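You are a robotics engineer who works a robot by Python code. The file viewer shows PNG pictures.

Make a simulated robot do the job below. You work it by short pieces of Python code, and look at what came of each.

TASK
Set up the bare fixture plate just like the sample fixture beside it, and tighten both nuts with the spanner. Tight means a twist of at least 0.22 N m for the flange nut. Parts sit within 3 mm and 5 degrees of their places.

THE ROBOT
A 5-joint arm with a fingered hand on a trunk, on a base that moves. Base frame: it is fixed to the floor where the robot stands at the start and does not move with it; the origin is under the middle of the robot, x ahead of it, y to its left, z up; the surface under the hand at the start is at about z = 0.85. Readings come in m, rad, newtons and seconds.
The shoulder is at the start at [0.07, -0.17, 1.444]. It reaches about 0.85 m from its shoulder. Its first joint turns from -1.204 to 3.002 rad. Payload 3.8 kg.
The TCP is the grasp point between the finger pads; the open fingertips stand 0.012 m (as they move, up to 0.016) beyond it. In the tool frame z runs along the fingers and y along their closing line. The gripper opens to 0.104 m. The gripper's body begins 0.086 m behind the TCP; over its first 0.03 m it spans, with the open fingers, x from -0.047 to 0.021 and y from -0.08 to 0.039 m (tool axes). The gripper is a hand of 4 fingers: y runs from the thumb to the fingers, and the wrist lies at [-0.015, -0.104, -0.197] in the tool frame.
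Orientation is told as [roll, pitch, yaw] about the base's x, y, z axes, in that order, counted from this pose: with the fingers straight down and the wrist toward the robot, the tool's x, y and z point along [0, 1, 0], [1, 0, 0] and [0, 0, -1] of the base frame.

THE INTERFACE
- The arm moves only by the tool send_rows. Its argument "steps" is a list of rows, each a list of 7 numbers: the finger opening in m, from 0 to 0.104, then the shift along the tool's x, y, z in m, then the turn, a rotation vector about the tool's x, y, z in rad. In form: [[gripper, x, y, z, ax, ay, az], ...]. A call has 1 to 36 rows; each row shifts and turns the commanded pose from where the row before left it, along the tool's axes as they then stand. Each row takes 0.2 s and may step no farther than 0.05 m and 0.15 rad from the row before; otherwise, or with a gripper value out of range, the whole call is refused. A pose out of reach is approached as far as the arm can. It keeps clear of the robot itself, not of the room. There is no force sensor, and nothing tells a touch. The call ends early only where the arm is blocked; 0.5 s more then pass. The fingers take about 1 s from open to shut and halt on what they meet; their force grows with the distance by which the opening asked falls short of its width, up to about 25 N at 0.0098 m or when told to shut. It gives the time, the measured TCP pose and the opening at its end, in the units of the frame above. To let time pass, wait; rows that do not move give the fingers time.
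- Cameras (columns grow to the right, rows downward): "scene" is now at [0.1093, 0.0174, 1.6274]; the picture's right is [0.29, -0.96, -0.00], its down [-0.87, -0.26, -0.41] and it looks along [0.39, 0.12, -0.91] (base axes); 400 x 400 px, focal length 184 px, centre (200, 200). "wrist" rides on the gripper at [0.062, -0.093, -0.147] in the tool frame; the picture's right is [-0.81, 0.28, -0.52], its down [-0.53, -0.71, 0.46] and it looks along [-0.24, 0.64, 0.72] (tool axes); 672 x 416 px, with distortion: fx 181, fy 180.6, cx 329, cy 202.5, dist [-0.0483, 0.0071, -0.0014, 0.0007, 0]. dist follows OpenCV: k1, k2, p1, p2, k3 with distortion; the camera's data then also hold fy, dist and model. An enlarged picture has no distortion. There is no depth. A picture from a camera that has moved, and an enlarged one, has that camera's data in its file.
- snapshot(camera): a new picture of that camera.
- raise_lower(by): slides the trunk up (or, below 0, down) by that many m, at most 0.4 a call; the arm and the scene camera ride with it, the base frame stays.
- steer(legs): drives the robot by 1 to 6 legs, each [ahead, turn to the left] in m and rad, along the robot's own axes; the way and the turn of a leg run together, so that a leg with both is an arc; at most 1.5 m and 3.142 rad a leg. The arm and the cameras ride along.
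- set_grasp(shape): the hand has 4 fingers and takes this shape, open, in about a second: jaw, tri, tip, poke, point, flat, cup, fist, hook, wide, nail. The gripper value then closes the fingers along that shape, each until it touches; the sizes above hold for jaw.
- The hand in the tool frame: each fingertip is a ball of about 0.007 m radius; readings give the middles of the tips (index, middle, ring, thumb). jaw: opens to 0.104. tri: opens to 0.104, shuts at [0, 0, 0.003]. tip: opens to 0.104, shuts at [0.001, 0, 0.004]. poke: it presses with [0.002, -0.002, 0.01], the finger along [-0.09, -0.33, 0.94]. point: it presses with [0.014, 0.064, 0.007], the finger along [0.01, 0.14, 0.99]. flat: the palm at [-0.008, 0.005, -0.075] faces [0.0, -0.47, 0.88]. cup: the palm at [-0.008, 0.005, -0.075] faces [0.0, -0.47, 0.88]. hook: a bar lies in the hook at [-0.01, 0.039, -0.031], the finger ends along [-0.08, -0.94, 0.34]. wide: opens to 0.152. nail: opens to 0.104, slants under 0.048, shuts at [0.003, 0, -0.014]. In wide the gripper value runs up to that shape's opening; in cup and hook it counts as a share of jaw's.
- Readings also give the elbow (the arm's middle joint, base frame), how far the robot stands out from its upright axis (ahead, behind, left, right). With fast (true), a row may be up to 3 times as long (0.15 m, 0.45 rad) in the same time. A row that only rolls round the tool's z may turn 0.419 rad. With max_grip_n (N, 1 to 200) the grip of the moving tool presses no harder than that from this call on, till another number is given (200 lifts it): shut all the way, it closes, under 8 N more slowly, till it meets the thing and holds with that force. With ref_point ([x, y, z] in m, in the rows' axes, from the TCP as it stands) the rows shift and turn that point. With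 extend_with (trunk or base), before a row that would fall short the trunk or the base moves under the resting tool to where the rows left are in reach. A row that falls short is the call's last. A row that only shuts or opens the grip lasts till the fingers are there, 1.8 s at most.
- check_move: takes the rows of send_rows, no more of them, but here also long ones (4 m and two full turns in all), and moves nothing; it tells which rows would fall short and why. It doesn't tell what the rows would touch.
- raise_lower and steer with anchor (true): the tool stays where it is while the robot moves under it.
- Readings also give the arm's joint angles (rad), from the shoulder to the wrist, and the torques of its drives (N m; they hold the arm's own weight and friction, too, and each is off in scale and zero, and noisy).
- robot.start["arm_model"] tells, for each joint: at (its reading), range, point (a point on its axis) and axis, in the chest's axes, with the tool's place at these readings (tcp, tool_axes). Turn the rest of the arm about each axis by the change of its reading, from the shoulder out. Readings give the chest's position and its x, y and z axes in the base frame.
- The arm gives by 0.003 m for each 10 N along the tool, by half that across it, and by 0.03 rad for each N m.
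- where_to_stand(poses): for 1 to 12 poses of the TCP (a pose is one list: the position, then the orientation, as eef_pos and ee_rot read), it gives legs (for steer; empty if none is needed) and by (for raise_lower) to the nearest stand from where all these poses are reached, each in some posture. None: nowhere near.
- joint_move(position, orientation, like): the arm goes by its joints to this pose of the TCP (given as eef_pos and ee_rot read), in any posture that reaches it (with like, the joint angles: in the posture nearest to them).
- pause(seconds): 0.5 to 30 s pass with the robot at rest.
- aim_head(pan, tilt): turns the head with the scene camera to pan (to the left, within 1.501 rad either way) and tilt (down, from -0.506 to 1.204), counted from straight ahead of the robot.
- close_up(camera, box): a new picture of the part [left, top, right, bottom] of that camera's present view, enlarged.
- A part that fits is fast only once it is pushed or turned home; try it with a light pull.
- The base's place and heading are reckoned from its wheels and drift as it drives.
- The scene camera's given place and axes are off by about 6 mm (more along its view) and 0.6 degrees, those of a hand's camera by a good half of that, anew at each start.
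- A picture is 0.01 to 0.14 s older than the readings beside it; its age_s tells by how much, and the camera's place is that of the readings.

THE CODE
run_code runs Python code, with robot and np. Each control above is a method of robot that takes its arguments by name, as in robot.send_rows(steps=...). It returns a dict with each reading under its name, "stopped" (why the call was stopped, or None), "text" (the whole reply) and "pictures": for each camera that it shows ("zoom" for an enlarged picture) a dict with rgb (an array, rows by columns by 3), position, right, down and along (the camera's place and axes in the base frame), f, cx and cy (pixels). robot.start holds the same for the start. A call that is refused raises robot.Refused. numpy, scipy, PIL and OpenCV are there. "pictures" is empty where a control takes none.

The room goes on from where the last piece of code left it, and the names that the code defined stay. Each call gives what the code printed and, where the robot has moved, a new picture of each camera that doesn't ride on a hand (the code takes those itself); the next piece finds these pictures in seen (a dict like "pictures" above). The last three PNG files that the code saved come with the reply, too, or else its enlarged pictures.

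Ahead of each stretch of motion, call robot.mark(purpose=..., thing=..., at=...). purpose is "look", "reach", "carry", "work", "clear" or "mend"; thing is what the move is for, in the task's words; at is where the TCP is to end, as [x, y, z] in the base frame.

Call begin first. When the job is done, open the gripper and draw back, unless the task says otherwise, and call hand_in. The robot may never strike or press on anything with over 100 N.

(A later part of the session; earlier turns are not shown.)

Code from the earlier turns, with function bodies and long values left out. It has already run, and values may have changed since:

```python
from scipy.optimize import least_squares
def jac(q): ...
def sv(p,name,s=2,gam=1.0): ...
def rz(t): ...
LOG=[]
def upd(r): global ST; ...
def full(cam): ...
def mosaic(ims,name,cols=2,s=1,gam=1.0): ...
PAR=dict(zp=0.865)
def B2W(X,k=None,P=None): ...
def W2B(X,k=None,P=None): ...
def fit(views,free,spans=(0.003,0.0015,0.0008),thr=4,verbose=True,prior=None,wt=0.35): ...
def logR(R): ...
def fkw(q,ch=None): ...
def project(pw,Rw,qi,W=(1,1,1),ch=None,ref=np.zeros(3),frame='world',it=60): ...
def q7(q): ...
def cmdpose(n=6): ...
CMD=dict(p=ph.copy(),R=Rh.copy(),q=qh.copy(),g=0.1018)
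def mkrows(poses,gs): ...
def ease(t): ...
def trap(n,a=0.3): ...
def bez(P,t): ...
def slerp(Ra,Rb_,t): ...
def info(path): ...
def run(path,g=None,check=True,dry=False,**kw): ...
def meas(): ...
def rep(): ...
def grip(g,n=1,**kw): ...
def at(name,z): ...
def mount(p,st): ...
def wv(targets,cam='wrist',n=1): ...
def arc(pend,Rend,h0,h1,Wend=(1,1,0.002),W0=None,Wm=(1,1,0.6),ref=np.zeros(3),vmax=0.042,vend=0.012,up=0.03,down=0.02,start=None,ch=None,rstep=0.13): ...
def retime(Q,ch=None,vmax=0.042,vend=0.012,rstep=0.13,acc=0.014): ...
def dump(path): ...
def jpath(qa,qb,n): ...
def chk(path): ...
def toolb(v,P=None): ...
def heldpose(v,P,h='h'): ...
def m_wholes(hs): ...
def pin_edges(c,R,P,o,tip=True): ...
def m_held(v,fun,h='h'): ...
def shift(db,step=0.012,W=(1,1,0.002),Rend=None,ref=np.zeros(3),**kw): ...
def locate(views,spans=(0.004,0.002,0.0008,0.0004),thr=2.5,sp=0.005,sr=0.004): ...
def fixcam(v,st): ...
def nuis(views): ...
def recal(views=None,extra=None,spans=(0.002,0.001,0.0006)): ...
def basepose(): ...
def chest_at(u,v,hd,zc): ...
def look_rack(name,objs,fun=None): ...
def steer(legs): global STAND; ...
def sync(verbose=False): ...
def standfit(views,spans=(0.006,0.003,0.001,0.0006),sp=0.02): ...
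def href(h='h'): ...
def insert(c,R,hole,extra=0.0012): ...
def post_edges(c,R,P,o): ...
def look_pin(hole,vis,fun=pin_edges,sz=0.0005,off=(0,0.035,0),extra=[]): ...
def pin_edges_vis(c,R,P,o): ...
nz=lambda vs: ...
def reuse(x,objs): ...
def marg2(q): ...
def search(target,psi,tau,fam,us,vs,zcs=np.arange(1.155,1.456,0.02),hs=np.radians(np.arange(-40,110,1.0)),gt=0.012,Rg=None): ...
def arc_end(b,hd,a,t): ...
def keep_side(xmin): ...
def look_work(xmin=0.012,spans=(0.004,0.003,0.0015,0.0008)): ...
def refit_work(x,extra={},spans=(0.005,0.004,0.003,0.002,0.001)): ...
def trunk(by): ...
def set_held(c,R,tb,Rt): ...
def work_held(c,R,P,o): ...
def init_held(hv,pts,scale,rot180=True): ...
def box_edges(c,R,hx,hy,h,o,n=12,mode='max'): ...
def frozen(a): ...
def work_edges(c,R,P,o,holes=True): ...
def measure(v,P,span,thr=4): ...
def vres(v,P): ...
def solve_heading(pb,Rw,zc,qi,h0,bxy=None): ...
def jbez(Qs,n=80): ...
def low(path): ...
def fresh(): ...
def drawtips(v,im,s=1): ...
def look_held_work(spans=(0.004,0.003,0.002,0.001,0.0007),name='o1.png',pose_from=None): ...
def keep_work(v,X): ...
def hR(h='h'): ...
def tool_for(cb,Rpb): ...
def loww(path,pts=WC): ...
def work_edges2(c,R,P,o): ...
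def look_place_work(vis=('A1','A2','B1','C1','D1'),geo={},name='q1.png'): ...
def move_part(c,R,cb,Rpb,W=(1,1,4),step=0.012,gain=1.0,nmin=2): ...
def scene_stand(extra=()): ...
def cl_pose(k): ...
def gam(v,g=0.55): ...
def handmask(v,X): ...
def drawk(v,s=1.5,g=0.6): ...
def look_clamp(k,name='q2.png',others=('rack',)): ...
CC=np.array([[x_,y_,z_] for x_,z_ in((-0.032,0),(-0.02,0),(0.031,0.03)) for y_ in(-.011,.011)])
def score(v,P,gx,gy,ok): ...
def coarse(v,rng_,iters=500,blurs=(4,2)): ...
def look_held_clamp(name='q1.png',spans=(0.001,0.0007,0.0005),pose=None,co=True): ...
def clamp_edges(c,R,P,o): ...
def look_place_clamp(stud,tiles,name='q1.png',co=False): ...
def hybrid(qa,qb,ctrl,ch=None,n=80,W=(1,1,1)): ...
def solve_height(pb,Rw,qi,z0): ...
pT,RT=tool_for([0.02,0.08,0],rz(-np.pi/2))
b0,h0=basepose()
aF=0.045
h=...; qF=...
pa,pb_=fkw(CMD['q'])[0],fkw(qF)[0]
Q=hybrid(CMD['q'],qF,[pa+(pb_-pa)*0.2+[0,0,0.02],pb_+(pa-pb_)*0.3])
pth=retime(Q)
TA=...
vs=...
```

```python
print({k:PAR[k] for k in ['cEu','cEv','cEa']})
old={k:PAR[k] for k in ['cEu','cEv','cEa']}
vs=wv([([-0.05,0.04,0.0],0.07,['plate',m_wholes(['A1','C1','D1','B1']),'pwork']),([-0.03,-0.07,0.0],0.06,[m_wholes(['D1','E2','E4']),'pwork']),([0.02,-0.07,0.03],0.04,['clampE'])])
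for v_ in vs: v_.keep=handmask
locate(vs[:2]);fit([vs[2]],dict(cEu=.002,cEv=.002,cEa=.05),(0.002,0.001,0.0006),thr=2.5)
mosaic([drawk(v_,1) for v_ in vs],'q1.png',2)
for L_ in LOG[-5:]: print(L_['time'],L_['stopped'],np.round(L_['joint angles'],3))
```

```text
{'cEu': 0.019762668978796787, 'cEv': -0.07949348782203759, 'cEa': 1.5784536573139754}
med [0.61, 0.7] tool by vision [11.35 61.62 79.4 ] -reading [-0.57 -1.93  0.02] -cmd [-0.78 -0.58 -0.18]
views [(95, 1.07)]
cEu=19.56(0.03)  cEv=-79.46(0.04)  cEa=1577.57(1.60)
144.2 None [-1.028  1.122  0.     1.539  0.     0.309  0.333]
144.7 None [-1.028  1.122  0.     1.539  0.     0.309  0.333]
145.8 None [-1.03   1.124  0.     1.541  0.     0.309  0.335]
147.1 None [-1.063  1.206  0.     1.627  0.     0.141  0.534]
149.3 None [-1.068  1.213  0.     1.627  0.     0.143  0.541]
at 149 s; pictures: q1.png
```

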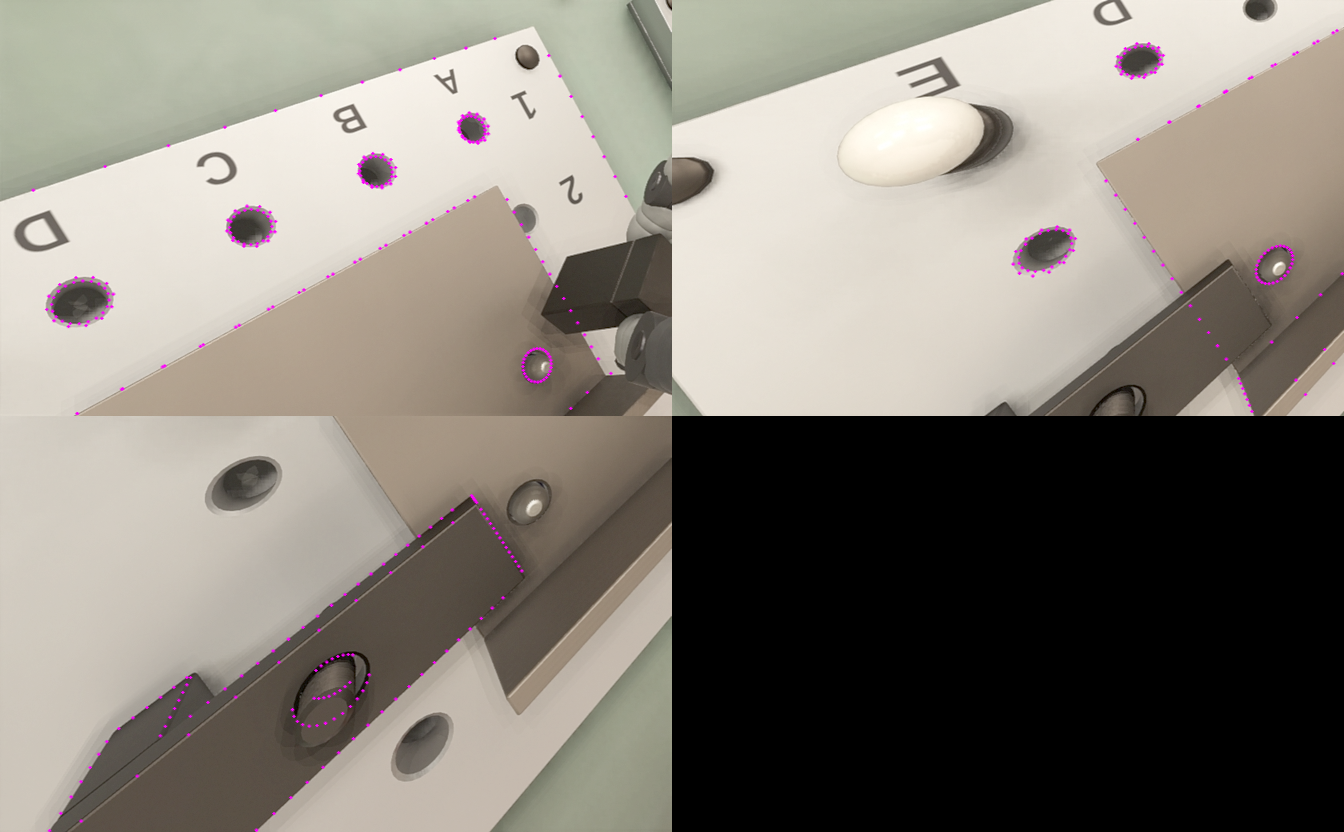

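```python
def run(path,g=None,check=True,dry=False,soft=False,**kw):
    global TXT
    n=len(path);g=CMD['g'] if g is None else g
    gs=list(g) if np.ndim(g) else [CMD['g']+(g-CMD['g'])*min(1,(k+1)/max(1,n*0.7)) for k in range(n)]
    rows=mkrows([o[:2] for o in path],gs)
    if check or dry:
        c=robot.check_move(steps=rows[:36])
        if 'every row is in reach' not in c['text']: print(c['text']);raise RuntimeError('short')
    if dry: print('in reach');return
    bad=False
    for k in range(0,n,36):
        r=upd(robot.send_rows(steps=rows[k:k+36],**kw));TXT=r['text']
        j=min(k+36,n)-1;p_,R_=meas()
        bad=bool(r['stopped']) or np.linalg.norm(p_-path[j][0])>0.008 or np.linalg.norm(logR(R_.T@path[j][1]))>0.05 or 'short' in TXT
        if bad: break
    CMD.update(p=path[-1][0].copy(),R=path[-1][1].copy(),q=path[-1][2].copy(),g=gs[-1])
    if bad:
        print('ENDED EARLY',TXT[:900]);sync(True);rep()
        if not soft: raise RuntimeError('ended early')
        return r
    rep();return r
def svals(q):
    p,R,J=jac(np.array(q));return np.linalg.svd(np.vstack([J[:3],0.2*J[3:]]),compute_uv=False)[-1]
print([round(svals(o[2]),4) for o in pth])
pT,RT=tool_for([0.02,0.08,0],rz(-np.pi/2))
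print(solve_height(W2B(pT),RT,qF,1.41))
```

```text
[np.float64(0.0911), np.float64(0.0911), np.float64(0.0911), np.float64(0.0915), np.float64(0.0825), np.float64(0.0723), np.float64(0.0652), np.float64(0.0602), np.float64(0.057), np.float64(0.0554), np.float64(0.0554), np.float64(0.0573), np.float64(0.061), np.float64(0.0661), np.float64(0.0721), np.float64(0.0786), np.float64(0.0852), np.float64(0.0908), np.float64(0.0949), np.float64(0.0977), np.float64(0.0994)]
(np.float64(1.4084897636884925), array([-0.3928,  0.7199,  1.8793, -1.7407,  1.4754]))
at 149 s; pictures: none, as the robot has not moved
```

```python
print([(j['range']) for j in robot.start['arm_model']['joints']] if 'joints' in robot.start['arm_model'] else robot.start['arm_model'])
zF,qF=solve_height(W2B(pT),RT,qF,1.41)
qa=CMD['q']
Qj=[qa+(qF-qa)*s for s in np.linspace(0,1,60)]
pth=retime(Qj);info(pth);loww(pth,CC);dump(pth)
print(robot.check_move(steps=mkrows([o[:2] for o in pth],[0.0]*len(pth)))['text'][:600])
```

```text
{'at': [-0.92468, 2.31169, 0.0, 1.52455, 0.0, 0.0466, 2.31151], 'range': [[-1.15192, 2.96706], [-0.40143, 2.56563], [0.0, 0.0], [0.03491, 2.51327], [0.0, 0.0], [-2.00713, 2.00713], [-3.00197, 3.00197]], 'point': [[0.0699, -0.1, 0.0001], [0.0699, -0.1692, 0.0001], [0.1248, -0.2444, 0.0415], [0.2707, -0.4197, 0.1145], [0.3427, -0.4447, 0.057], [0.4634, -0.4513, -0.0931], [0.4965, -0.4513, -0.1371]], 'axis': [[0.0, -1.0, 0.0003], [-0.6021, 0.0002, 0.7984], [0.0, 0.0, 0.0], [0.5891, 0.675, 0.4441], [0.0, 0.0, 0.0], [0.5891, 0.675, 0.4441], [0.6019, 0.0, -0.7985]], 'slides': [False, False, False, False, False, False, False], 'tcp': [0.5679, -0.4363, -0.2904], 'tool_axes': [[-0.0002, 1.0, -0.0002], [1.0, 0.0002, 0.0002], [0.0002, -0.0002, -1.0]]}
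rows 20 margin 0.10 maxtilt 21.7 end [0.0202 0.1011 0.1159] yaw -0.4 tilt 19.9 q [-0.39  0.72  1.88 -1.74  1.48]
part lowest [39, 37, 35, 34, 32, 32, 33, 34, 35, 37, 40, 43, 47, 51, 56, 62, 67, 72, 75, 77] tilt [8, 8, 8, 8, 8, 7, 7, 6, 6, 5, 4, 4, 3, 2, 1, 1, 0, 0, 0, 0]
[15.2 64.1 78.6] yaw 115 tilt 13.8 [-1.05  1.2   1.63  0.11  0.55]
[20.2 67.3 77. ] yaw 112 tilt 14.6 [-1.03  1.19  1.64  0.06  0.58]
[26.9 71.3 75.2] yaw 107 tilt 15.7 [-1.01  1.17  1.65 -0.01  0.61]
[35.  76.1 73.6] yaw 101 tilt 17.1 [-0.97  1.14  1.66 -0.11  0.66]
[43.6 80.9 72.4] yaw 95 tilt 18.4 [-0.93  1.11  1.67 -0.22  0.72]
[51.  85.1 72.1] yaw 87 tilt 19.5 [-0.89  1.08  1.69 -0.33  0.77]
[57.2 88.5 72.5] yaw 80 tilt 20.4 [-0.85  1.05  1.7  -0.45  0.83]
[61.9 91.3 73.5] yaw 73 tilt 21.0 [-0.81  1.03  1.72 -0.56  0.89]
[65.2 93.5 75.1] yaw 66 tilt 21.4 [-0.77  1.    1.73 -0.67  0.94]
[67.  95.2 77.3] yaw 59 tilt 21.6 [-0.73  0.97  1.75 -0.78  1.  ]
[67.2 96.4 79.9] yaw 51 tilt 21.7 [-0.69  0.94  1.76 -0.9   1.05]
[65.8 97.4 83.1] yaw 44 tilt 21.6 [-0.65  0.91  1.78 -1.01  1.11]
[62.8 98.1 86.7] yaw 37 tilt 21.3 [-0.61  0.88  1.8  -1.12  1.17]
[58.1 98.7 90.9] yaw 30 tilt 21.1 [-0.57  0.85  1.81 -1.24  1.23]
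[51.8 99.2 95.7] yaw 22 tilt 20.7 [-0.53  0.82  1.83 -1.36  1.28]
[ 43.9  99.7 101. ] yaw 15 tilt 20.4 [-0.49  0.79  1.84 -1.47  1.34]
[ 35.9 100.1 106.2] yaw 9 tilt 20.2 [-0.45  0.76  1.86 -1.57  1.39]
[ 28.9 100.5 110.5] yaw 5 tilt 20.0 [-0.42  0.74  1.87 -1.65  1.43]
[ 23.6 100.9 113.8] yaw 1 tilt 19.9 [-0.4   0.73  1.87 -1.71  1.46]
[ 20.2 101.1 115.9] yaw -0 tilt 19.9 [-0.39  0.72  1.88 -1.74  1.48]
every row is in reach
fingertips at the last pose, as now bent (base frame): [[0.306, 0.259, 0.977], [0.313, 0.243, 0.983], [0.289, 0.243, 1.053], [0.28, 0.24, 0.981]]
at 149 s; pictures: scene
```

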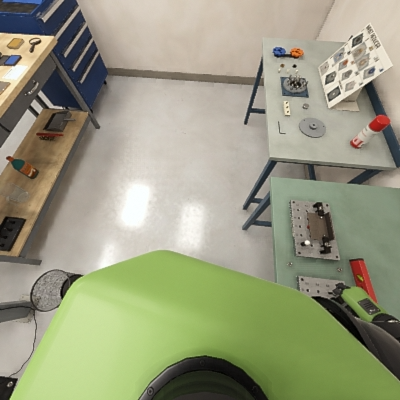

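```python
def hyb2(qa,qb,ctrl,ch=None,n=80,W=(1,1,1),pw=1.0):
    P=[fkw(qa,ch)[0]]+[np.array(c_) for c_ in ctrl]+[fkw(qb,ch)[0]];Q=[]
    for t in np.linspace(0,1,n):
        qi=qa+(qb-qa)*t**pw;Q.append(project(bez(P,t),fkw(qi,ch)[1],qi,W,ch,it=20))
    return Q
Q=hyb2(qa,qF,[B2W([0.035,0.08,0.118]),B2W([0.04,0.1,0.12])])
pth=retime(Q);info(pth);loww(pth,CC);dump(pth)
for o in pth[:10]:
    P_=W2B(o[0]+(href()+CC@hR().T)@o[1].T);print((P_[np.argsort(P_[:,2])[:4]]*1e3).round(0).tolist())
run(pth,dry=True)
```

```text
rows 20 margin 0.05 maxtilt 22.8 end [0.0202 0.1011 0.1159] yaw -0.4 tilt 19.9 q [-0.39  0.72  1.88 -1.74  1.48]
part lowest [42, 44, 47, 51, 55, 60, 64, 67, 70, 73, 75, 76, 77, 78, 78, 78, 78, 77, 77, 77] tilt [10, 12, 13, 15, 15, 14, 13, 11, 9, 7, 5, 4, 3, 2, 1, 1, 0, 0, 0, 0]
[13.4 63.2 81.4] yaw 115 tilt 13.0 [-1.07  1.23  1.64  0.11  0.58]
[15.2 64.8 84.1] yaw 113 tilt 13.3 [-1.08  1.26  1.67  0.05  0.65]
[17.3 66.9 87.3] yaw 109 tilt 15.0 [-1.1   1.3   1.71 -0.05  0.74]
[19.6 69.2 91. ] yaw 104 tilt 18.1 [-1.1   1.32  1.77 -0.2   0.82]
[22.2 71.9 95.5] yaw 97 tilt 20.9 [-1.09  1.32  1.83 -0.36  0.9 ]
[ 24.9  74.9 100.1] yaw 90 tilt 22.4 [-1.06  1.3   1.87 -0.49  0.97]
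[ 27.3  78.  104.2] yaw 83 tilt 22.8 [-1.03  1.27  1.9  -0.6   1.04]
[ 29.3  81.1 107.7] yaw 75 tilt 22.7 [-1.    1.24  1.93 -0.7   1.1 ]
[ 30.9  84.1 110.7] yaw 68 tilt 22.3 [-0.95  1.19  1.95 -0.8   1.15]
[ 31.9  86.9 113. ] yaw 60 tilt 21.9 [-0.9   1.14  1.96 -0.91  1.19]
[ 32.5  89.6 114.7] yaw 53 tilt 21.7 [-0.84  1.07  1.98 -1.01  1.21]
[ 32.5  92.1 116. ] yaw 45 tilt 21.5 [-0.77  1.01  1.98 -1.13  1.23]
[ 32.   94.4 116.8] yaw 38 tilt 21.4 [-0.71  0.95  1.98 -1.24  1.25]
[ 31.   96.4 117.3] yaw 31 tilt 21.2 [-0.64  0.89  1.97 -1.35  1.28]
[ 29.5  98.1 117.4] yaw 23 tilt 20.8 [-0.58  0.84  1.96 -1.45  1.32]
[ 27.3  99.5 117.2] yaw 16 tilt 20.5 [-0.52  0.8   1.94 -1.54  1.36]
[ 25.  100.3 116.8] yaw 10 tilt 20.2 [-0.47  0.77  1.92 -1.62  1.4 ]
[ 22.9 100.8 116.4] yaw 5 tilt 20.0 [-0.43  0.74  1.9  -1.68  1.43]
[ 21.3 101.  116.1] yaw 2 tilt 19.9 [-0.41  0.73  1.89 -1.72  1.46]
[ 20.2 101.1 115.9] yaw -0 tilt 19.9 [-0.39  0.72  1.88 -1.74  1.48]
[[7.0, 67.0, 42.0], [-4.0, 62.0, 44.0], [16.0, 47.0, 45.0], [5.0, 43.0, 46.0]]
[[9.0, 68.0, 45.0], [-2.0, 64.0, 47.0], [17.0, 48.0, 48.0], [6.0, 43.0, 50.0]]
[[12.0, 69.0, 48.0], [0.0, 65.0, 50.0], [19.0, 48.0, 52.0], [7.0, 45.0, 54.0]]
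[[16.0, 70.0, 51.0], [4.0, 67.0, 53.0], [21.0, 49.0, 56.0], [9.0, 47.0, 58.0]]
[[20.0, 72.0, 56.0], [8.0, 71.0, 56.0], [23.0, 51.0, 61.0], [11.0, 50.0, 62.0]]
[[25.0, 76.0, 60.0], [13.0, 76.0, 61.0], [24.0, 54.0, 66.0], [12.0, 55.0, 66.0]]
[[28.0, 79.0, 64.0], [16.0, 81.0, 64.0], [25.0, 58.0, 69.0], [13.0, 60.0, 70.0]]
[[20.0, 87.0, 68.0], [31.0, 83.0, 68.0], [14.0, 66.0, 72.0], [25.0, 63.0, 72.0]]
[[23.0, 92.0, 71.0], [34.0, 87.0, 71.0], [14.0, 72.0, 75.0], [25.0, 67.0, 75.0]]
[[26.0, 97.0, 73.0], [36.0, 91.0, 74.0], [15.0, 78.0, 76.0], [25.0, 72.0, 76.0]]
in reach
at 149 s; pictures: scene
```

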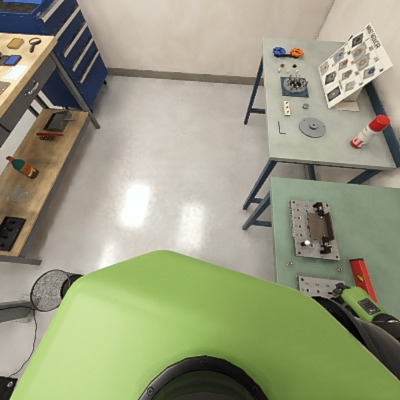

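```python
def hyb3(qa,qb,ctrl,fix=(0,3),ch=None,n=80,pws=(1,1)):
    P=[fkw(qa,ch)[0]]+[np.array(c_) for c_ in ctrl]+[fkw(qb,ch)[0]];Q=[];fr=[j for j in range(5) if j not in fix];q=qa.copy()
    for t in np.linspace(0,1,n):
        q=q.copy()
        for j,w in zip(fix,pws): q[j]=qa[j]+(qb[j]-qa[j])*t**w
        def f(x):
            qq=q.copy();qq[fr]=x;return fkw(qq,ch)[0]-bez(P,t)
        q[fr]=least_squares(f,q[fr]).x;Q.append(q)
    return Q
for fix,pws in [((0,3),(1.5,1)),((0,4),(1.5,0.9))]:
    Q=hyb3(qa,qF,[B2W([0.03,0.075,0.118]),B2W([0.035,0.1,0.12])],fix,pws=pws)
    pth=retime(Q);info(pth);loww(pth,CC);dump(pth[:8])
    for o in pth[:8]:
        P_=W2B(o[0]+(href()+CC@hR().T)@o[1].T);print((P_[np.argsort(P_[:,2])[:4]]*1e3).round(0).tolist())
```

```text
rows 62 margin 0.09 maxtilt 69.1 end [0.0202 0.1011 0.1159] yaw -129.3 tilt 57.7 q [-0.39  0.57  1.88 -1.74 -2.28]
part lowest [41, 41, 42, 43, 44, 46, 46, 47, 45, 43, 42, 40, 39, 38, 37, 37, 37, 37, 37, 36, 36, 36, 37, 38, 39, 41, 43, 45, 46, 45, 44, 43, 43, 42, 42, 42, 42, 41, 41, 41, 41, 42, 43, 51, 59, 68, 77, 81, 83, 85, 87, 89, 92, 94, 95, 90, 85, 80, 76, 73, 71, 70] tilt [10, 12, 15, 18, 21, 25, 28, 31, 35, 38, 41, 44, 47, 50, 53, 56, 58, 61, 62, 60, 57, 54, 51, 48, 45, 41, 37, 34, 30, 26, 22, 19, 15, 12, 10, 10, 12, 15, 18, 22, 26, 30, 34, 38, 42, 45, 47, 51, 54, 58, 61, 64, 67, 70, 72, 73, 74, 74, 73, 73, 72, 71]
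[12.3 62.1 79.9] yaw 112 tilt 11.0 [-1.06  1.21  1.62  0.14  0.62]
[12.6 62.2 80.4] yaw 108 tilt 8.8 [-1.06  1.22  1.62  0.13  0.71]
[12.8 62.6 81. ] yaw 104 tilt 6.8 [-1.06  1.22  1.62  0.12  0.8 ]
[12.9 62.4 81.3] yaw 98 tilt 4.6 [-1.06  1.23  1.61  0.11  0.93]
[13.1 62.6 81.9] yaw 92 tilt 4.5 [-1.06  1.23  1.61  0.1   1.06]
[13.3 63.  82.4] yaw 85 tilt 6.7 [-1.06  1.23  1.6   0.09  1.19]
[12.6 62.3 82.4] yaw 79 tilt 9.7 [-1.06  1.23  1.59  0.09  1.31]
[12.3 62.2 82.5] yaw 72 tilt 12.9 [-1.06  1.22  1.59  0.09  1.44]
[[5.0, 67.0, 41.0], [13.0, 47.0, 43.0], [-6.0, 63.0, 43.0], [2.0, 42.0, 45.0]]
[[4.0, 67.0, 42.0], [11.0, 46.0, 44.0], [-8.0, 64.0, 44.0], [-1.0, 43.0, 46.0]]
[[3.0, 68.0, 43.0], [8.0, 47.0, 45.0], [-9.0, 65.0, 46.0], [-3.0, 44.0, 48.0]]
[[1.0, 68.0, 44.0], [5.0, 47.0, 45.0], [-10.0, 67.0, 47.0], [-7.0, 45.0, 49.0]]
[[0.0, 70.0, 45.0], [1.0, 48.0, 47.0], [-11.0, 70.0, 49.0], [-10.0, 48.0, 51.0]]
[[-1.0, 71.0, 46.0], [-3.0, 49.0, 48.0], [-12.0, 72.0, 51.0], [58.0, 68.0, 52.0]]
[[-3.0, 72.0, 47.0], [-7.0, 50.0, 49.0], [55.0, 62.0, 50.0], [52.0, 40.0, 52.0]]
[[53.0, 57.0, 47.0], [-4.0, 73.0, 48.0], [47.0, 36.0, 50.0], [-10.0, 53.0, 51.0]]
rows 16 margin 0.09 maxtilt 61.9 end [0.0202 0.1011 0.1159] yaw 68.9 tilt 61.9 q [-0.39  0.72  0.55  1.43  1.48]
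part lowest [42, 46, 51, 57, 64, 70, 75, 75, 74, 72, 70, 68, 67, 65, 65, 64] tilt [9, 10, 13, 17, 23, 28, 34, 40, 46, 52, 58, 64, 69, 73, 76, 78]
[12.9 62.8 81.3] yaw 116 tilt 11.7 [-1.06  1.21  1.6   0.2   0.56]
[14.4 64.  84.5] yaw 116 tilt 9.3 [-1.06  1.22  1.56  0.28  0.59]
[16.8 66.1 89.5] yaw 114 tilt 7.0 [-1.04  1.21  1.5   0.39  0.65]
[19.9 69.4 95.9] yaw 112 tilt 7.0 [-1.02  1.2   1.44  0.5   0.72]
[ 23.1  73.7 102.2] yaw 108 tilt 10.6 [-0.98  1.17  1.37  0.61  0.81]
[ 25.6  78.  107.3] yaw 103 tilt 15.5 [-0.93  1.13  1.3   0.7   0.89]
[ 27.4  82.2 111.1] yaw 99 tilt 20.7 [-0.88  1.09  1.23  0.79  0.97]
[ 28.5  86.2 113.8] yaw 94 tilt 26.1 [-0.82  1.04  1.17  0.87  1.04]
[[5.0, 68.0, 42.0], [15.0, 48.0, 44.0], [-6.0, 63.0, 44.0], [4.0, 43.0, 46.0]]
[[5.0, 70.0, 46.0], [14.0, 50.0, 47.0], [-6.0, 65.0, 48.0], [4.0, 45.0, 49.0]]
[[14.0, 54.0, 52.0], [5.0, 74.0, 52.0], [3.0, 49.0, 54.0], [-6.0, 69.0, 55.0]]
[[13.0, 59.0, 58.0], [5.0, 79.0, 60.0], [3.0, 54.0, 61.0], [-5.0, 74.0, 64.0]]
[[12.0, 65.0, 65.0], [6.0, 86.0, 68.0], [2.0, 61.0, 69.0], [-5.0, 81.0, 73.0]]
[[11.0, 72.0, 71.0], [69.0, 84.0, 75.0], [1.0, 68.0, 76.0], [6.0, 93.0, 76.0]]
[[9.0, 79.0, 76.0], [68.0, 87.0, 76.0], [-1.0, 76.0, 81.0], [6.0, 100.0, 82.0]]
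[[66.0, 90.0, 75.0], [7.0, 86.0, 80.0], [65.0, 111.0, 83.0], [-3.0, 83.0, 86.0]]
at 149 s; pictures: none, as the robot has not moved
```

```python
from scipy.optimize import minimize
def boxd(P,lo,hi):
    lo=np.array(lo);hi=np.array(hi);d=np.maximum(lo-P,P-hi);return np.linalg.norm(np.maximum(d,0),axis=1)+np.minimum(d.max(1),0)
OBS=[([0.016,0.076,0],[0.024,0.084,0.05]),([0.016,-0.084,0],[0.024,-0.076,0.05]),([0.038,-0.06,0],[0.043,0.06,0.06]),([-0.04,-0.06,0],[0.043,0.06,0.031]),([0.016,0.036,0],[0.024,0.044,0.038]),([-0.09,-0.13,-0.02],[0.09,0.13,0]),([0.14,-0.23,-0.02],[0.2,0.23,0.03]),([-0.07,-0.09,0],[-0.05,-0.07,0.049]),([0.009,-0.112,0],[0.031,-0.049,0.04])]
def clear(P): return min(boxd(P,*o).min() for o in OBS)
CP=np.array([[x_,y_,z_] for y_ in (-0.0107,0,0.0107) for x_,z_ in [(-0.0315,0),(-0.026,0),(-0.02,0),(-0.02,0.015),(-0.0315,0.015),(-0.01,0.03),(0,0.03),(0.01,0.03),(0.02,0.03),(0.0308,0.03)]])
def cpts(q):
    p,R=fkw(q);return W2B(p+(href()+CP@hR().T)@R.T)
ts=np.linspace(0,1,25)
def curve(x,ts=ts):
    P=[qa,qa+(qF-qa)/3+x[:5],qa+(qF-qa)*2/3+x[5:],qF];return np.array([bez(P,t) for t in ts])
def cost(x):
    Q=curve(x);cl=np.array([clear(cpts(q)) for q in Q]);need=np.minimum(0.02,cl[0]+ts*0.06)
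    return (x**2).sum()+3e4*(np.maximum(0,need-cl)**2).sum()+3e3*(np.maximum(0,qa[0]+0.25*ts-Q[:,0])**2).sum()
x0=np.zeros(10);x0[[1,6]]=0.1
s=minimize(cost,x0,method='BFGS',options=dict(maxiter=60));print(s.x.round(2),s.fun)
pth=retime(curve(s.x,np.linspace(0,1,80)));info(pth);dump(pth);print([int(clear(cpts(o[2]))*1e3) for o in pth])
```

```text
[ 0.36  0.29 -0.2  -0.08 -0.04  0.02  0.01 -0.01 -0.01 -0.  ] 0.2570553228560792
rows 21 margin 0.11 maxtilt 29.8 end [0.0202 0.1011 0.1159] yaw -0.4 tilt 19.9 q [-0.39  0.72  1.88 -1.74  1.48]
[20.5 70.  81.2] yaw 116 tilt 14.5 [-1.04  1.21  1.62  0.12  0.54]
[33.7 82.2 84.2] yaw 114 tilt 16.3 [-1.01  1.22  1.62  0.08  0.56]
[52.6 99.1 89.6] yaw 111 tilt 18.9 [-0.97  1.22  1.61  0.02  0.58]
[ 77.3 120.2  98.6] yaw 107 tilt 22.2 [-0.91  1.23  1.6  -0.06  0.62]
[103.8 140.9 110.5] yaw 100 tilt 25.5 [-0.84  1.23  1.6  -0.17  0.67]
[124.6 155.1 121.3] yaw 93 tilt 27.8 [-0.78  1.22  1.6  -0.28  0.72]
[139.4 163.3 129.8] yaw 86 tilt 29.2 [-0.73  1.2   1.61 -0.39  0.77]
[148.4 166.4 135. ] yaw 79 tilt 29.8 [-0.69  1.18  1.62 -0.5   0.82]
[152.  165.6 137.1] yaw 71 tilt 29.6 [-0.65  1.15  1.63 -0.61  0.88]
[150.8 161.7 136.4] yaw 64 tilt 28.9 [-0.62  1.12  1.65 -0.72  0.93]
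[145.2 155.5 133.4] yaw 57 tilt 27.8 [-0.59  1.08  1.67 -0.82  0.99]
[135.8 147.9 128.8] yaw 50 tilt 26.4 [-0.57  1.04  1.7  -0.93  1.04]
[123.3 139.3 123.4] yaw 43 tilt 24.9 [-0.55  0.99  1.72 -1.04  1.1 ]
[108.3 130.5 118.1] yaw 36 tilt 23.5 [-0.53  0.95  1.75 -1.15  1.16]
[ 91.5 122.  113.4] yaw 29 tilt 22.2 [-0.51  0.9   1.78 -1.26  1.22]
[ 73.7 114.2 110.2] yaw 22 tilt 21.2 [-0.49  0.85  1.81 -1.37  1.28]
[ 55.9 107.9 109. ] yaw 15 tilt 20.5 [-0.46  0.81  1.83 -1.48  1.34]
[ 41.3 103.9 109.9] yaw 9 tilt 20.2 [-0.44  0.77  1.85 -1.58  1.39]
[ 30.9 102.  112. ] yaw 5 tilt 20.0 [-0.42  0.75  1.87 -1.65  1.43]
[ 24.1 101.3 114.2] yaw 1 tilt 19.9 [-0.4   0.73  1.87 -1.71  1.46]
[ 20.2 101.1 115.9] yaw -0 tilt 19.9 [-0.39  0.72  1.88 -1.74  1.48]
[1, -1, 20, 52, 52, 53, 59, 65, 67, 66, 63, 59, 55, 54, 58, 52, 35, 28, 28, 30, 31]
at 149 s; pictures: none, as the robot has not moved
```

```python
ts=np.linspace(0,1,30)**1.4
def cost(x):
    Q=curve(x,ts);cl=np.array([clear(cpts(q)) for q in Q]);need=np.minimum(0.018,cl[0]-0.001+ts*0.05)
    Pp=np.array([fkw(q)[0] for q in Q]);L=np.linalg.norm(np.diff(Pp,axis=0),axis=1).sum()
    return (x**2).sum()+6*L+1e5*(np.maximum(0,need-cl)**2).sum()+3e3*(np.maximum(0,qa[0]+0.25*ts-Q[:,0])**2).sum()
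best=[]
for x0 in ([0,0,0.15,0,0.1,0,0,0.1,0,0.05],[0,0.05,0.1,0.1,0.2,0,0.05,0.1,0,0.1]):
    s=minimize(cost,np.array(x0,float),method='BFGS',options=dict(maxiter=50));print(s.x.round(2),s.fun);best.append(s)
s=min(best,key=lambda s:s.fun)
pth=retime(curve(s.x,np.linspace(0,1,80)));info(pth);dump(pth);print(int(clear(cpts(qa))*1e3),[int(clear(cpts(o[2]))*1e3) for o in pth]);loww(pth,CC)
```

```text
[-0.11  0.07  0.22 -0.02  0.03 -0.1  -0.07  0.22 -0.03  0.01] 0.5973840828274175
[-0.1   0.06  0.23 -0.    0.02 -0.1  -0.07  0.2  -0.03  0.01] 0.6220169642090284
rows 20 margin 0.10 maxtilt 19.9 end [0.0202 0.1011 0.1159] yaw -0.4 tilt 19.9 q [-0.39  0.72  1.88 -1.74  1.48]
[10.4 65.1 79.3] yaw 115 tilt 13.4 [-1.06  1.2   1.64  0.1   0.56]
[ 7.9 69.6 78.9] yaw 112 tilt 13.6 [-1.04  1.19  1.67  0.04  0.59]
[ 5.1 75.3 78.8] yaw 107 tilt 13.9 [-1.03  1.17  1.71 -0.05  0.64]
[ 2.7 81.5 79.1] yaw 101 tilt 14.5 [-1.    1.15  1.75 -0.16  0.7 ]
[ 1.3 87.5 80. ] yaw 94 tilt 15.1 [-0.97  1.12  1.8  -0.29  0.76]
[ 1.3 92.3 81.3] yaw 87 tilt 15.7 [-0.94  1.09  1.83 -0.41  0.82]
[ 2.1 95.9 82.9] yaw 80 tilt 16.2 [-0.9   1.05  1.87 -0.53  0.88]
[ 3.6 98.5 84.7] yaw 73 tilt 16.6 [-0.86  1.02  1.89 -0.65  0.94]
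[  5.5 100.2  86.5] yaw 66 tilt 16.9 [-0.83  0.98  1.91 -0.76  1.  ]
[  7.5 101.2  88.4] yaw 59 tilt 17.2 [-0.79  0.95  1.92 -0.87  1.05]
[  9.6 101.7  90.4] yaw 51 tilt 17.4 [-0.75  0.91  1.93 -0.98  1.1 ]
[ 11.5 101.7  92.5] yaw 44 tilt 17.7 [-0.7   0.88  1.94 -1.09  1.16]
[ 13.3 101.5  94.8] yaw 37 tilt 17.9 [-0.66  0.85  1.94 -1.2   1.21]
[ 14.8 101.1  97.4] yaw 30 tilt 18.1 [-0.61  0.82  1.94 -1.3   1.26]
[ 16.2 100.7 100.4] yaw 22 tilt 18.5 [-0.56  0.79  1.93 -1.41  1.31]
[ 17.4 100.5 104.1] yaw 15 tilt 18.8 [-0.51  0.76  1.92 -1.51  1.36]
[ 18.4 100.5 108. ] yaw 9 tilt 19.2 [-0.47  0.75  1.91 -1.6   1.41]
[ 19.2 100.7 111.4] yaw 5 tilt 19.5 [-0.43  0.73  1.89 -1.67  1.44]
[ 19.8 100.9 114.1] yaw 1 tilt 19.7 [-0.41  0.72  1.89 -1.71  1.46]
[ 20.2 101.1 115.9] yaw -0 tilt 19.9 [-0.39  0.72  1.88 -1.74  1.48]
5 [8, 10, 11, 12, 17, 18, 18, 18, 18, 18, 18, 17, 18, 18, 20, 22, 25, 27, 30, 31]
part lowest [40, 39, 39, 39, 40, 41, 43, 45, 47, 49, 51, 53, 55, 58, 61, 65, 69, 72, 75, 77] tilt [9, 9, 9, 9, 9, 9, 8, 8, 7, 7, 6, 5, 5, 4, 3, 2, 1, 0, 0, 0]
at 149 s; pictures: none, as the robot has not moved
```

```python
robot.mark(purpose='carry',thing='second clamp',at=[float(v) for v in pT])
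run(pth);print(TXT[:500])
TA=[([-0.06,0.08,0],0.06,[m_wholes(['A1','B1','C1']),'plate']),([-0.02,0.04,0.015],0.06,['pwork',m_wholes(['B1'])])]
c,R,hv=look_place_clamp('A3',TA,co=True)
```

```text
t 153.5 bench mm [ 19.8 102.4 116.5] err mm [-0.4  1.3  0.6] rot err [-0.  1. -1.] yaw -0.5 tilt 19.9 open 0.0168 chest z 1.487 tq [1.2, 9.19, 3.26, -0.43, 0.05]
time: 153.5
eef_pos: [0.2937, 0.2478, 0.984]
ee_rot: [-0.347, -0.016, 0.356]
opening: 0.0168
shape: tri
fingertips: [[0.0089, 0.0153, 0.0037], [-0.0079, 0.0153, 0.004], [-0.0252, -0.0054, -0.0647], [-0.0001, -0.016, 0.0021]]
joint angles: [-0.393, 0.717, 0.0, 1.881, 0.0, -1.744, 1.475]
joint torques: [1.2, 9.19, 0.53, 3.26, -0.06, -0.43, 0.05]
elbow: [0.2622, -0.003, 1.2394]
joints allow a turn about the tool's z of: [0.0, 0.0]
trunk travel left (down, up): [-0.938, 0.002]
robot x, y, heading: [
med [0.41, 0.49] tool by vision [ 19.59 103.04 115.99] -reading [-0.2   0.65 -0.49] -cmd [-0.63  1.96  0.08]
views [(36, 0.35)]
hx=-5.80(0.12)  hy=-0.92(0.28)  hz=43.33(0.57)  ha=295.48(6.76)  hb=273.18(5.33)  hc=1554.65(7.48)
origin [19.07 82.88 77.19] rpy [  0.03   0.92 -90.68]
hole bottom - stud top [-0.95  2.4  57.18]
at 154 s; pictures: scene, q1.png
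```

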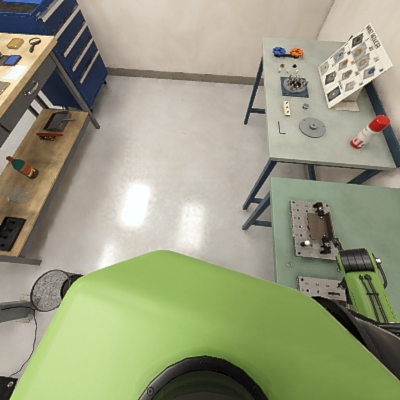

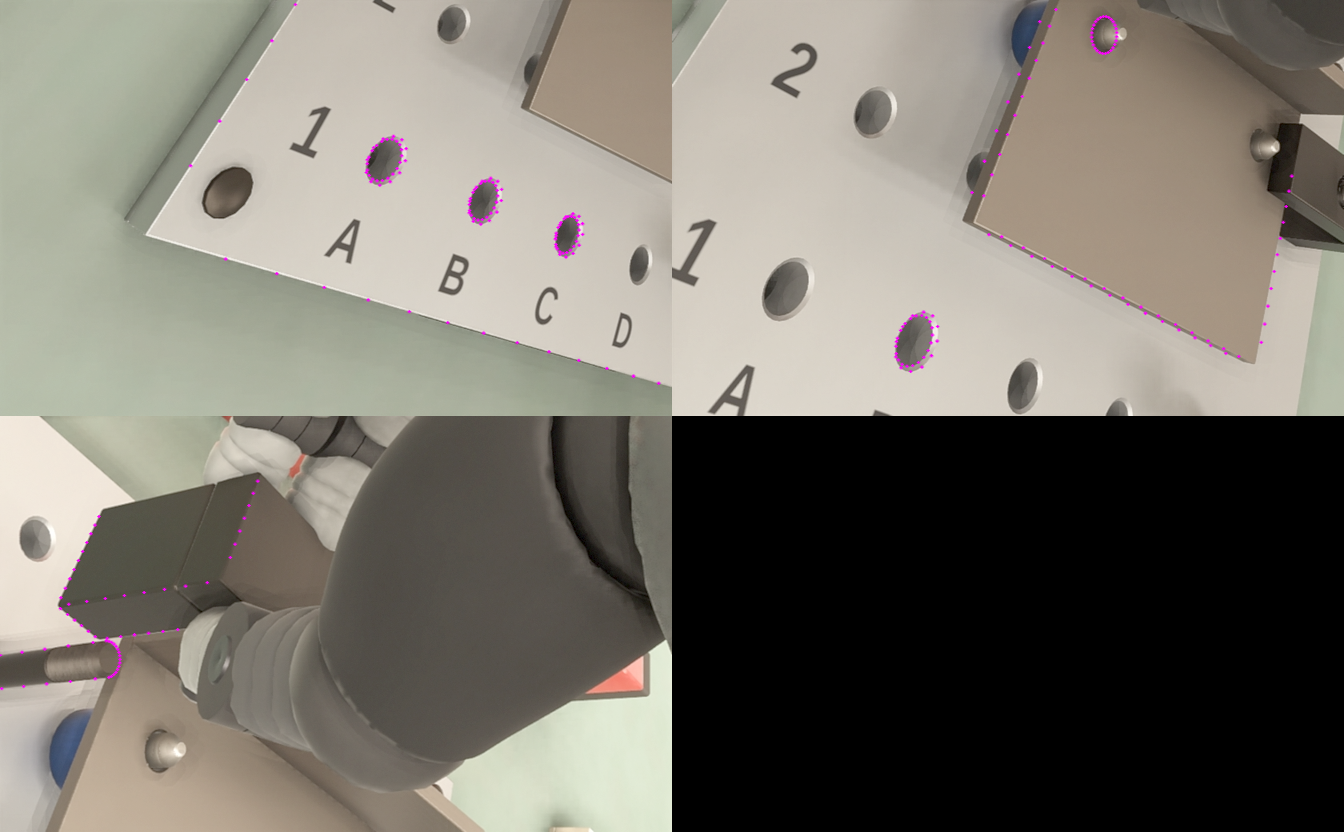

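```python
trunk(-0.0535)
c,R,hv=look_place_clamp('A3',TA)
```

```text
t 154.8 bench mm [ 20.  102.2  63.8] err mm [-0.1  0.8  0.9] rot err [-1. -0.  1.] yaw -0.4 tilt 20.0 open 0.0168 chest z 1.4332 tq [1.79, 8.95, 3.2, -0.32, 0.03]
med [0.43, 0.46] tool by vision [ 19.41 103.39  64.3 ] -reading [-0.62  1.21  0.52] -cmd [-0.77  1.97  1.45]
views [(33, 0.31)]
hx=-5.86(0.12)  hy=-0.93(0.35)  hz=43.33(0.58)  ha=295.74(8.66)  hb=272.30(8.07)  hc=1553.83(8.29)
origin [19.16 83.11 25.55] rpy [  0.33   0.8  -90.53]
hole bottom - stud top [-1.02  2.69  5.55]
at 155 s; pictures: scene, q1.png
```

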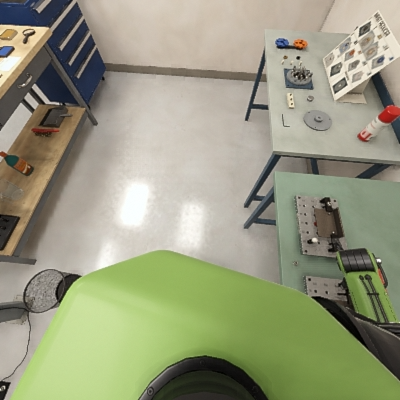

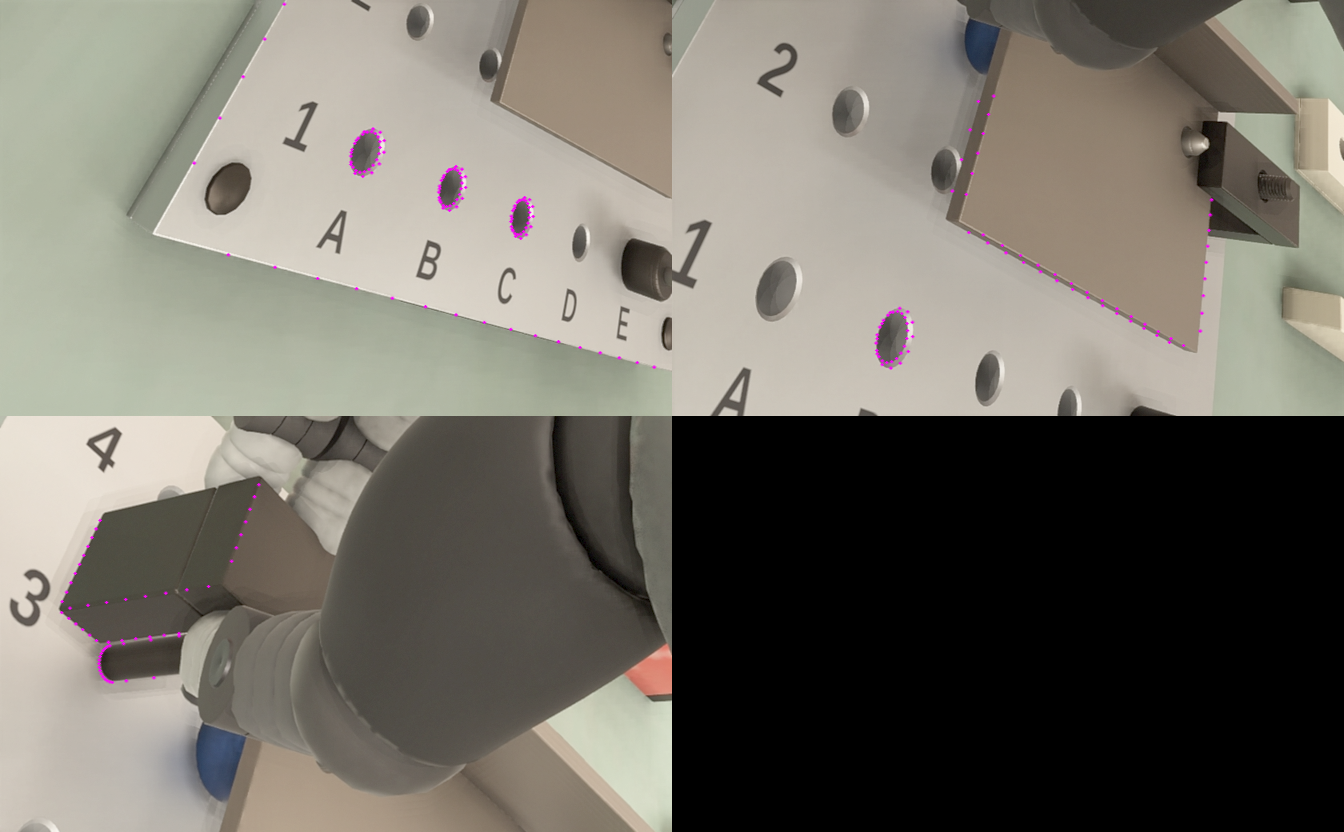

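```python
tgt=np.array([0.02,0.08,0.023])+np.r_[-(R@[0,0,0.03])[:2]*0.5,0]
pth=move_part(c,R,tgt,rz(-np.pi/2),gain=0.9);run(pth)
c,R,hv=look_place_clamp('A3',TA)
```

```text
left over [ 0.01  0.02 -0.  ]
t 155.4 bench mm [ 21.1 100.4  60.6] err mm [0.  1.1 0.5] rot err [3. 1. 1.] yaw 0.2 tilt 20.4 open 0.0169 chest z 1.4332 tq [0.73, 9.0, 3.34, -0.3, 0.1]
med [0.46, 0.49] tool by vision [ 20.81 101.46  61.06] -reading [-0.25  1.05  0.49] -cmd [-0.24  2.17  1.03]
views [(33, 0.21)]
hx=-6.21(0.12)  hy=-1.20(0.28)  hz=43.47(0.52)  ha=276.47(6.79)  hb=280.38(5.03)  hc=1610.03(7.47)
origin [20.28 80.55 22.44] rpy [  1.59  -0.07 -92.97]
hole bottom - stud top [-0.55  0.62  2.43]
at 155 s; pictures: scene, q1.png
```

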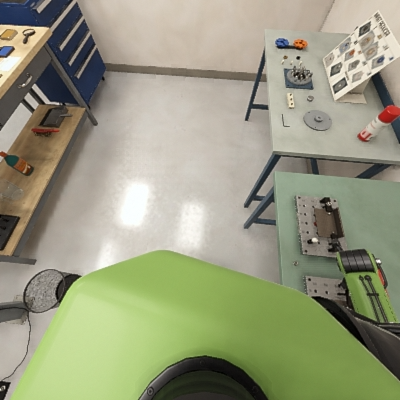

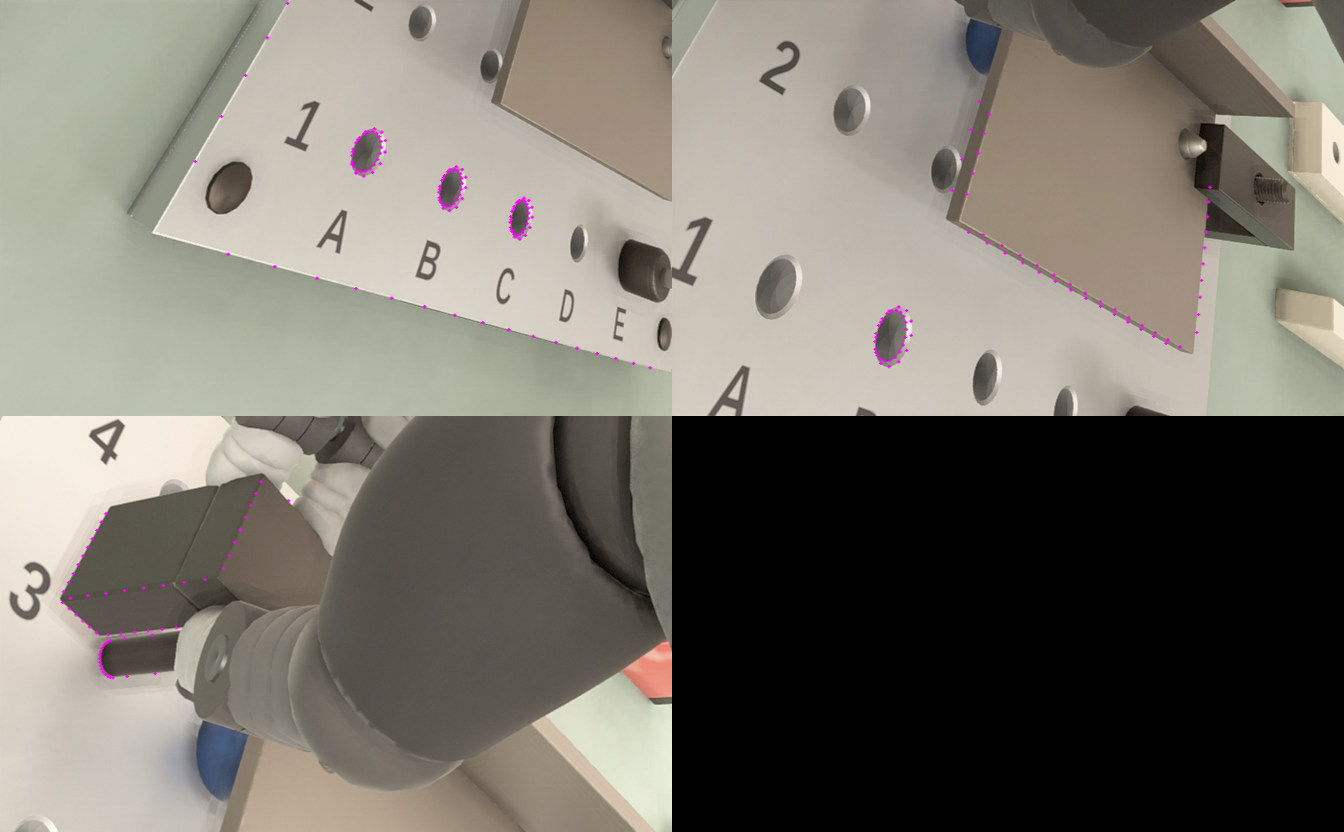

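```python
print(ST['fingertips'])
hb_=c+R@[0,0,0.03];Rn=rz(np.radians(2.7))@R;tgt=np.array([0.02,0.08,hb_[2]-0.0007])-Rn@[0,0,0.03]
pth=move_part(c,R,tgt,Rn,gain=1.0);run(pth);print(ST['fingertips'])
c,R,hv=look_place_clamp('A3',TA)
```

```text
[[0.0089, 0.0153, 0.0037], [-0.0106, 0.014, 0.0036], [-0.0252, -0.0054, -0.0647], [0.0002, -0.016, 0.003]]
left over [ 0.13  0.35 -0.  ]
t 156.3 bench mm [22.1 98.1 58.4] err mm [ 1.3 -0.5 -1. ] rot err [ 3. -2. -3.] yaw 2.7 tilt 20.3 open 0.0169 chest z 1.4331 tq [1.48, 9.74, 3.1, -0.36, 0.02]
[[0.0089, 0.0153, 0.0037], [-0.0106, 0.014, 0.0036], [-0.0252, -0.0054, -0.0647], [0.0002, -0.016, 0.003]]
med [0.44, 0.5] tool by vision [ 21.03 100.22  59.55] -reading [-1.09  2.13  1.18] -cmd [0.17 1.58 0.17]
views [(35, 0.3)]
hx=-6.26(0.12)  hy=-1.21(0.30)  hz=43.39(0.51)  ha=270.60(7.81)  hb=283.23(6.01)  hc=1614.33(7.95)
origin [21.27 79.29 21.01] rpy [  1.74  -0.16 -90.63]
hole bottom - stud top [ 0.36 -0.62  1.  ]
at 156 s; pictures: scene, q1.png
```

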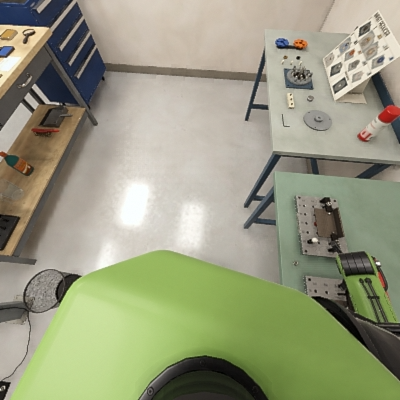

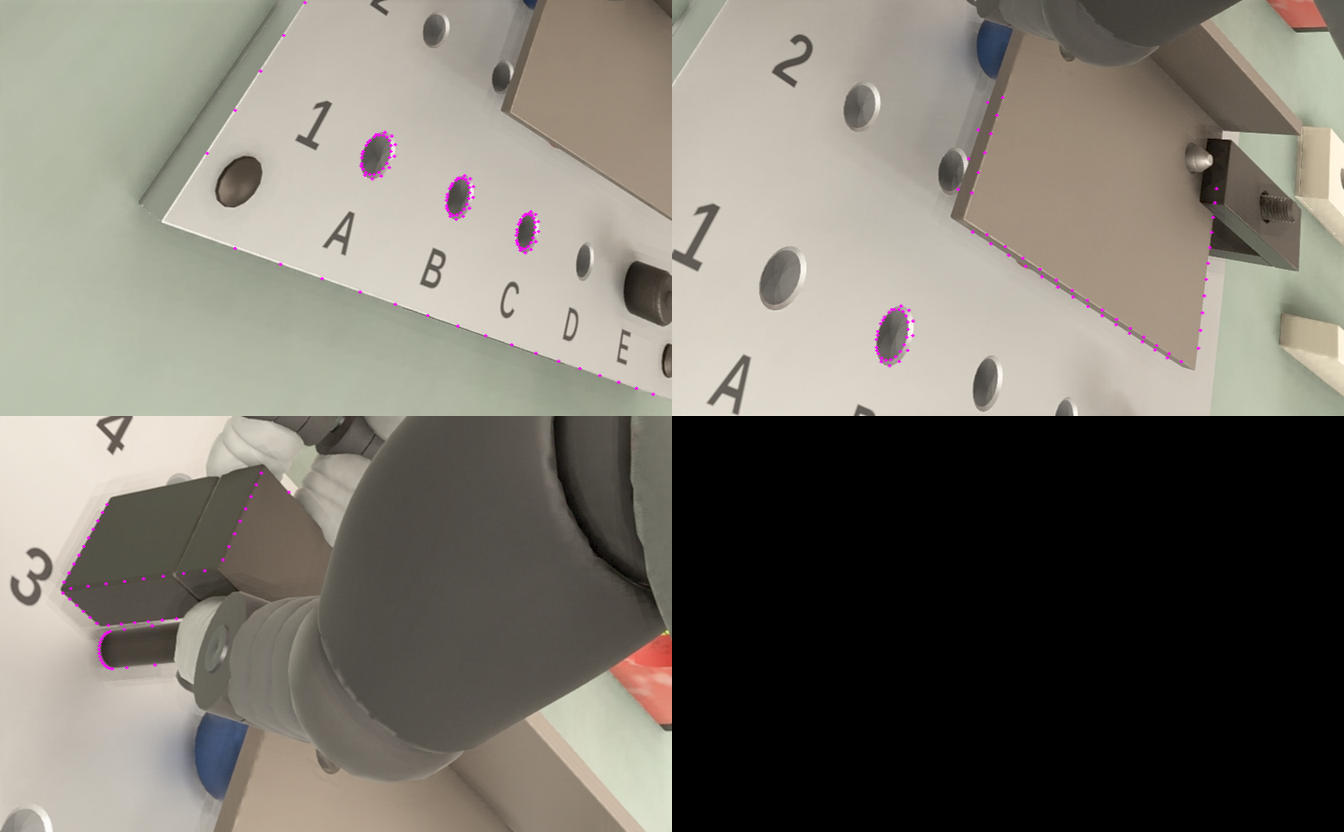

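```python
trunk(-0.007)
c,R,hv=look_place_clamp('A3',TA)
```

```text
t 157.0 bench mm [21.4 99.3 52.4] err mm [-0.1  0.7  0.1] rot err [ 3. -1. -3.] yaw 2.7 tilt 20.3 open 0.0169 chest z 1.4257 tq [0.52, 9.18, 2.98, -0.35, 0.03]
med [0.43, 0.57] tool by vision [ 20.7  100.56  53.06] -reading [-0.7   1.24  0.69] -cmd [-0.82  1.94  0.78]
views [(31, 0.22)]
hx=-6.07(0.13)  hy=-1.30(0.33)  hz=43.37(0.52)  ha=280.53(8.10)  hb=282.50(6.35)  hc=1602.77(9.20)
origin [20.85 79.85 14.46] rpy [  1.26   0.23 -90.09]
hole bottom - stud top [ 0.19 -0.27 -5.55]
at 157 s; pictures: scene, q1.png
```

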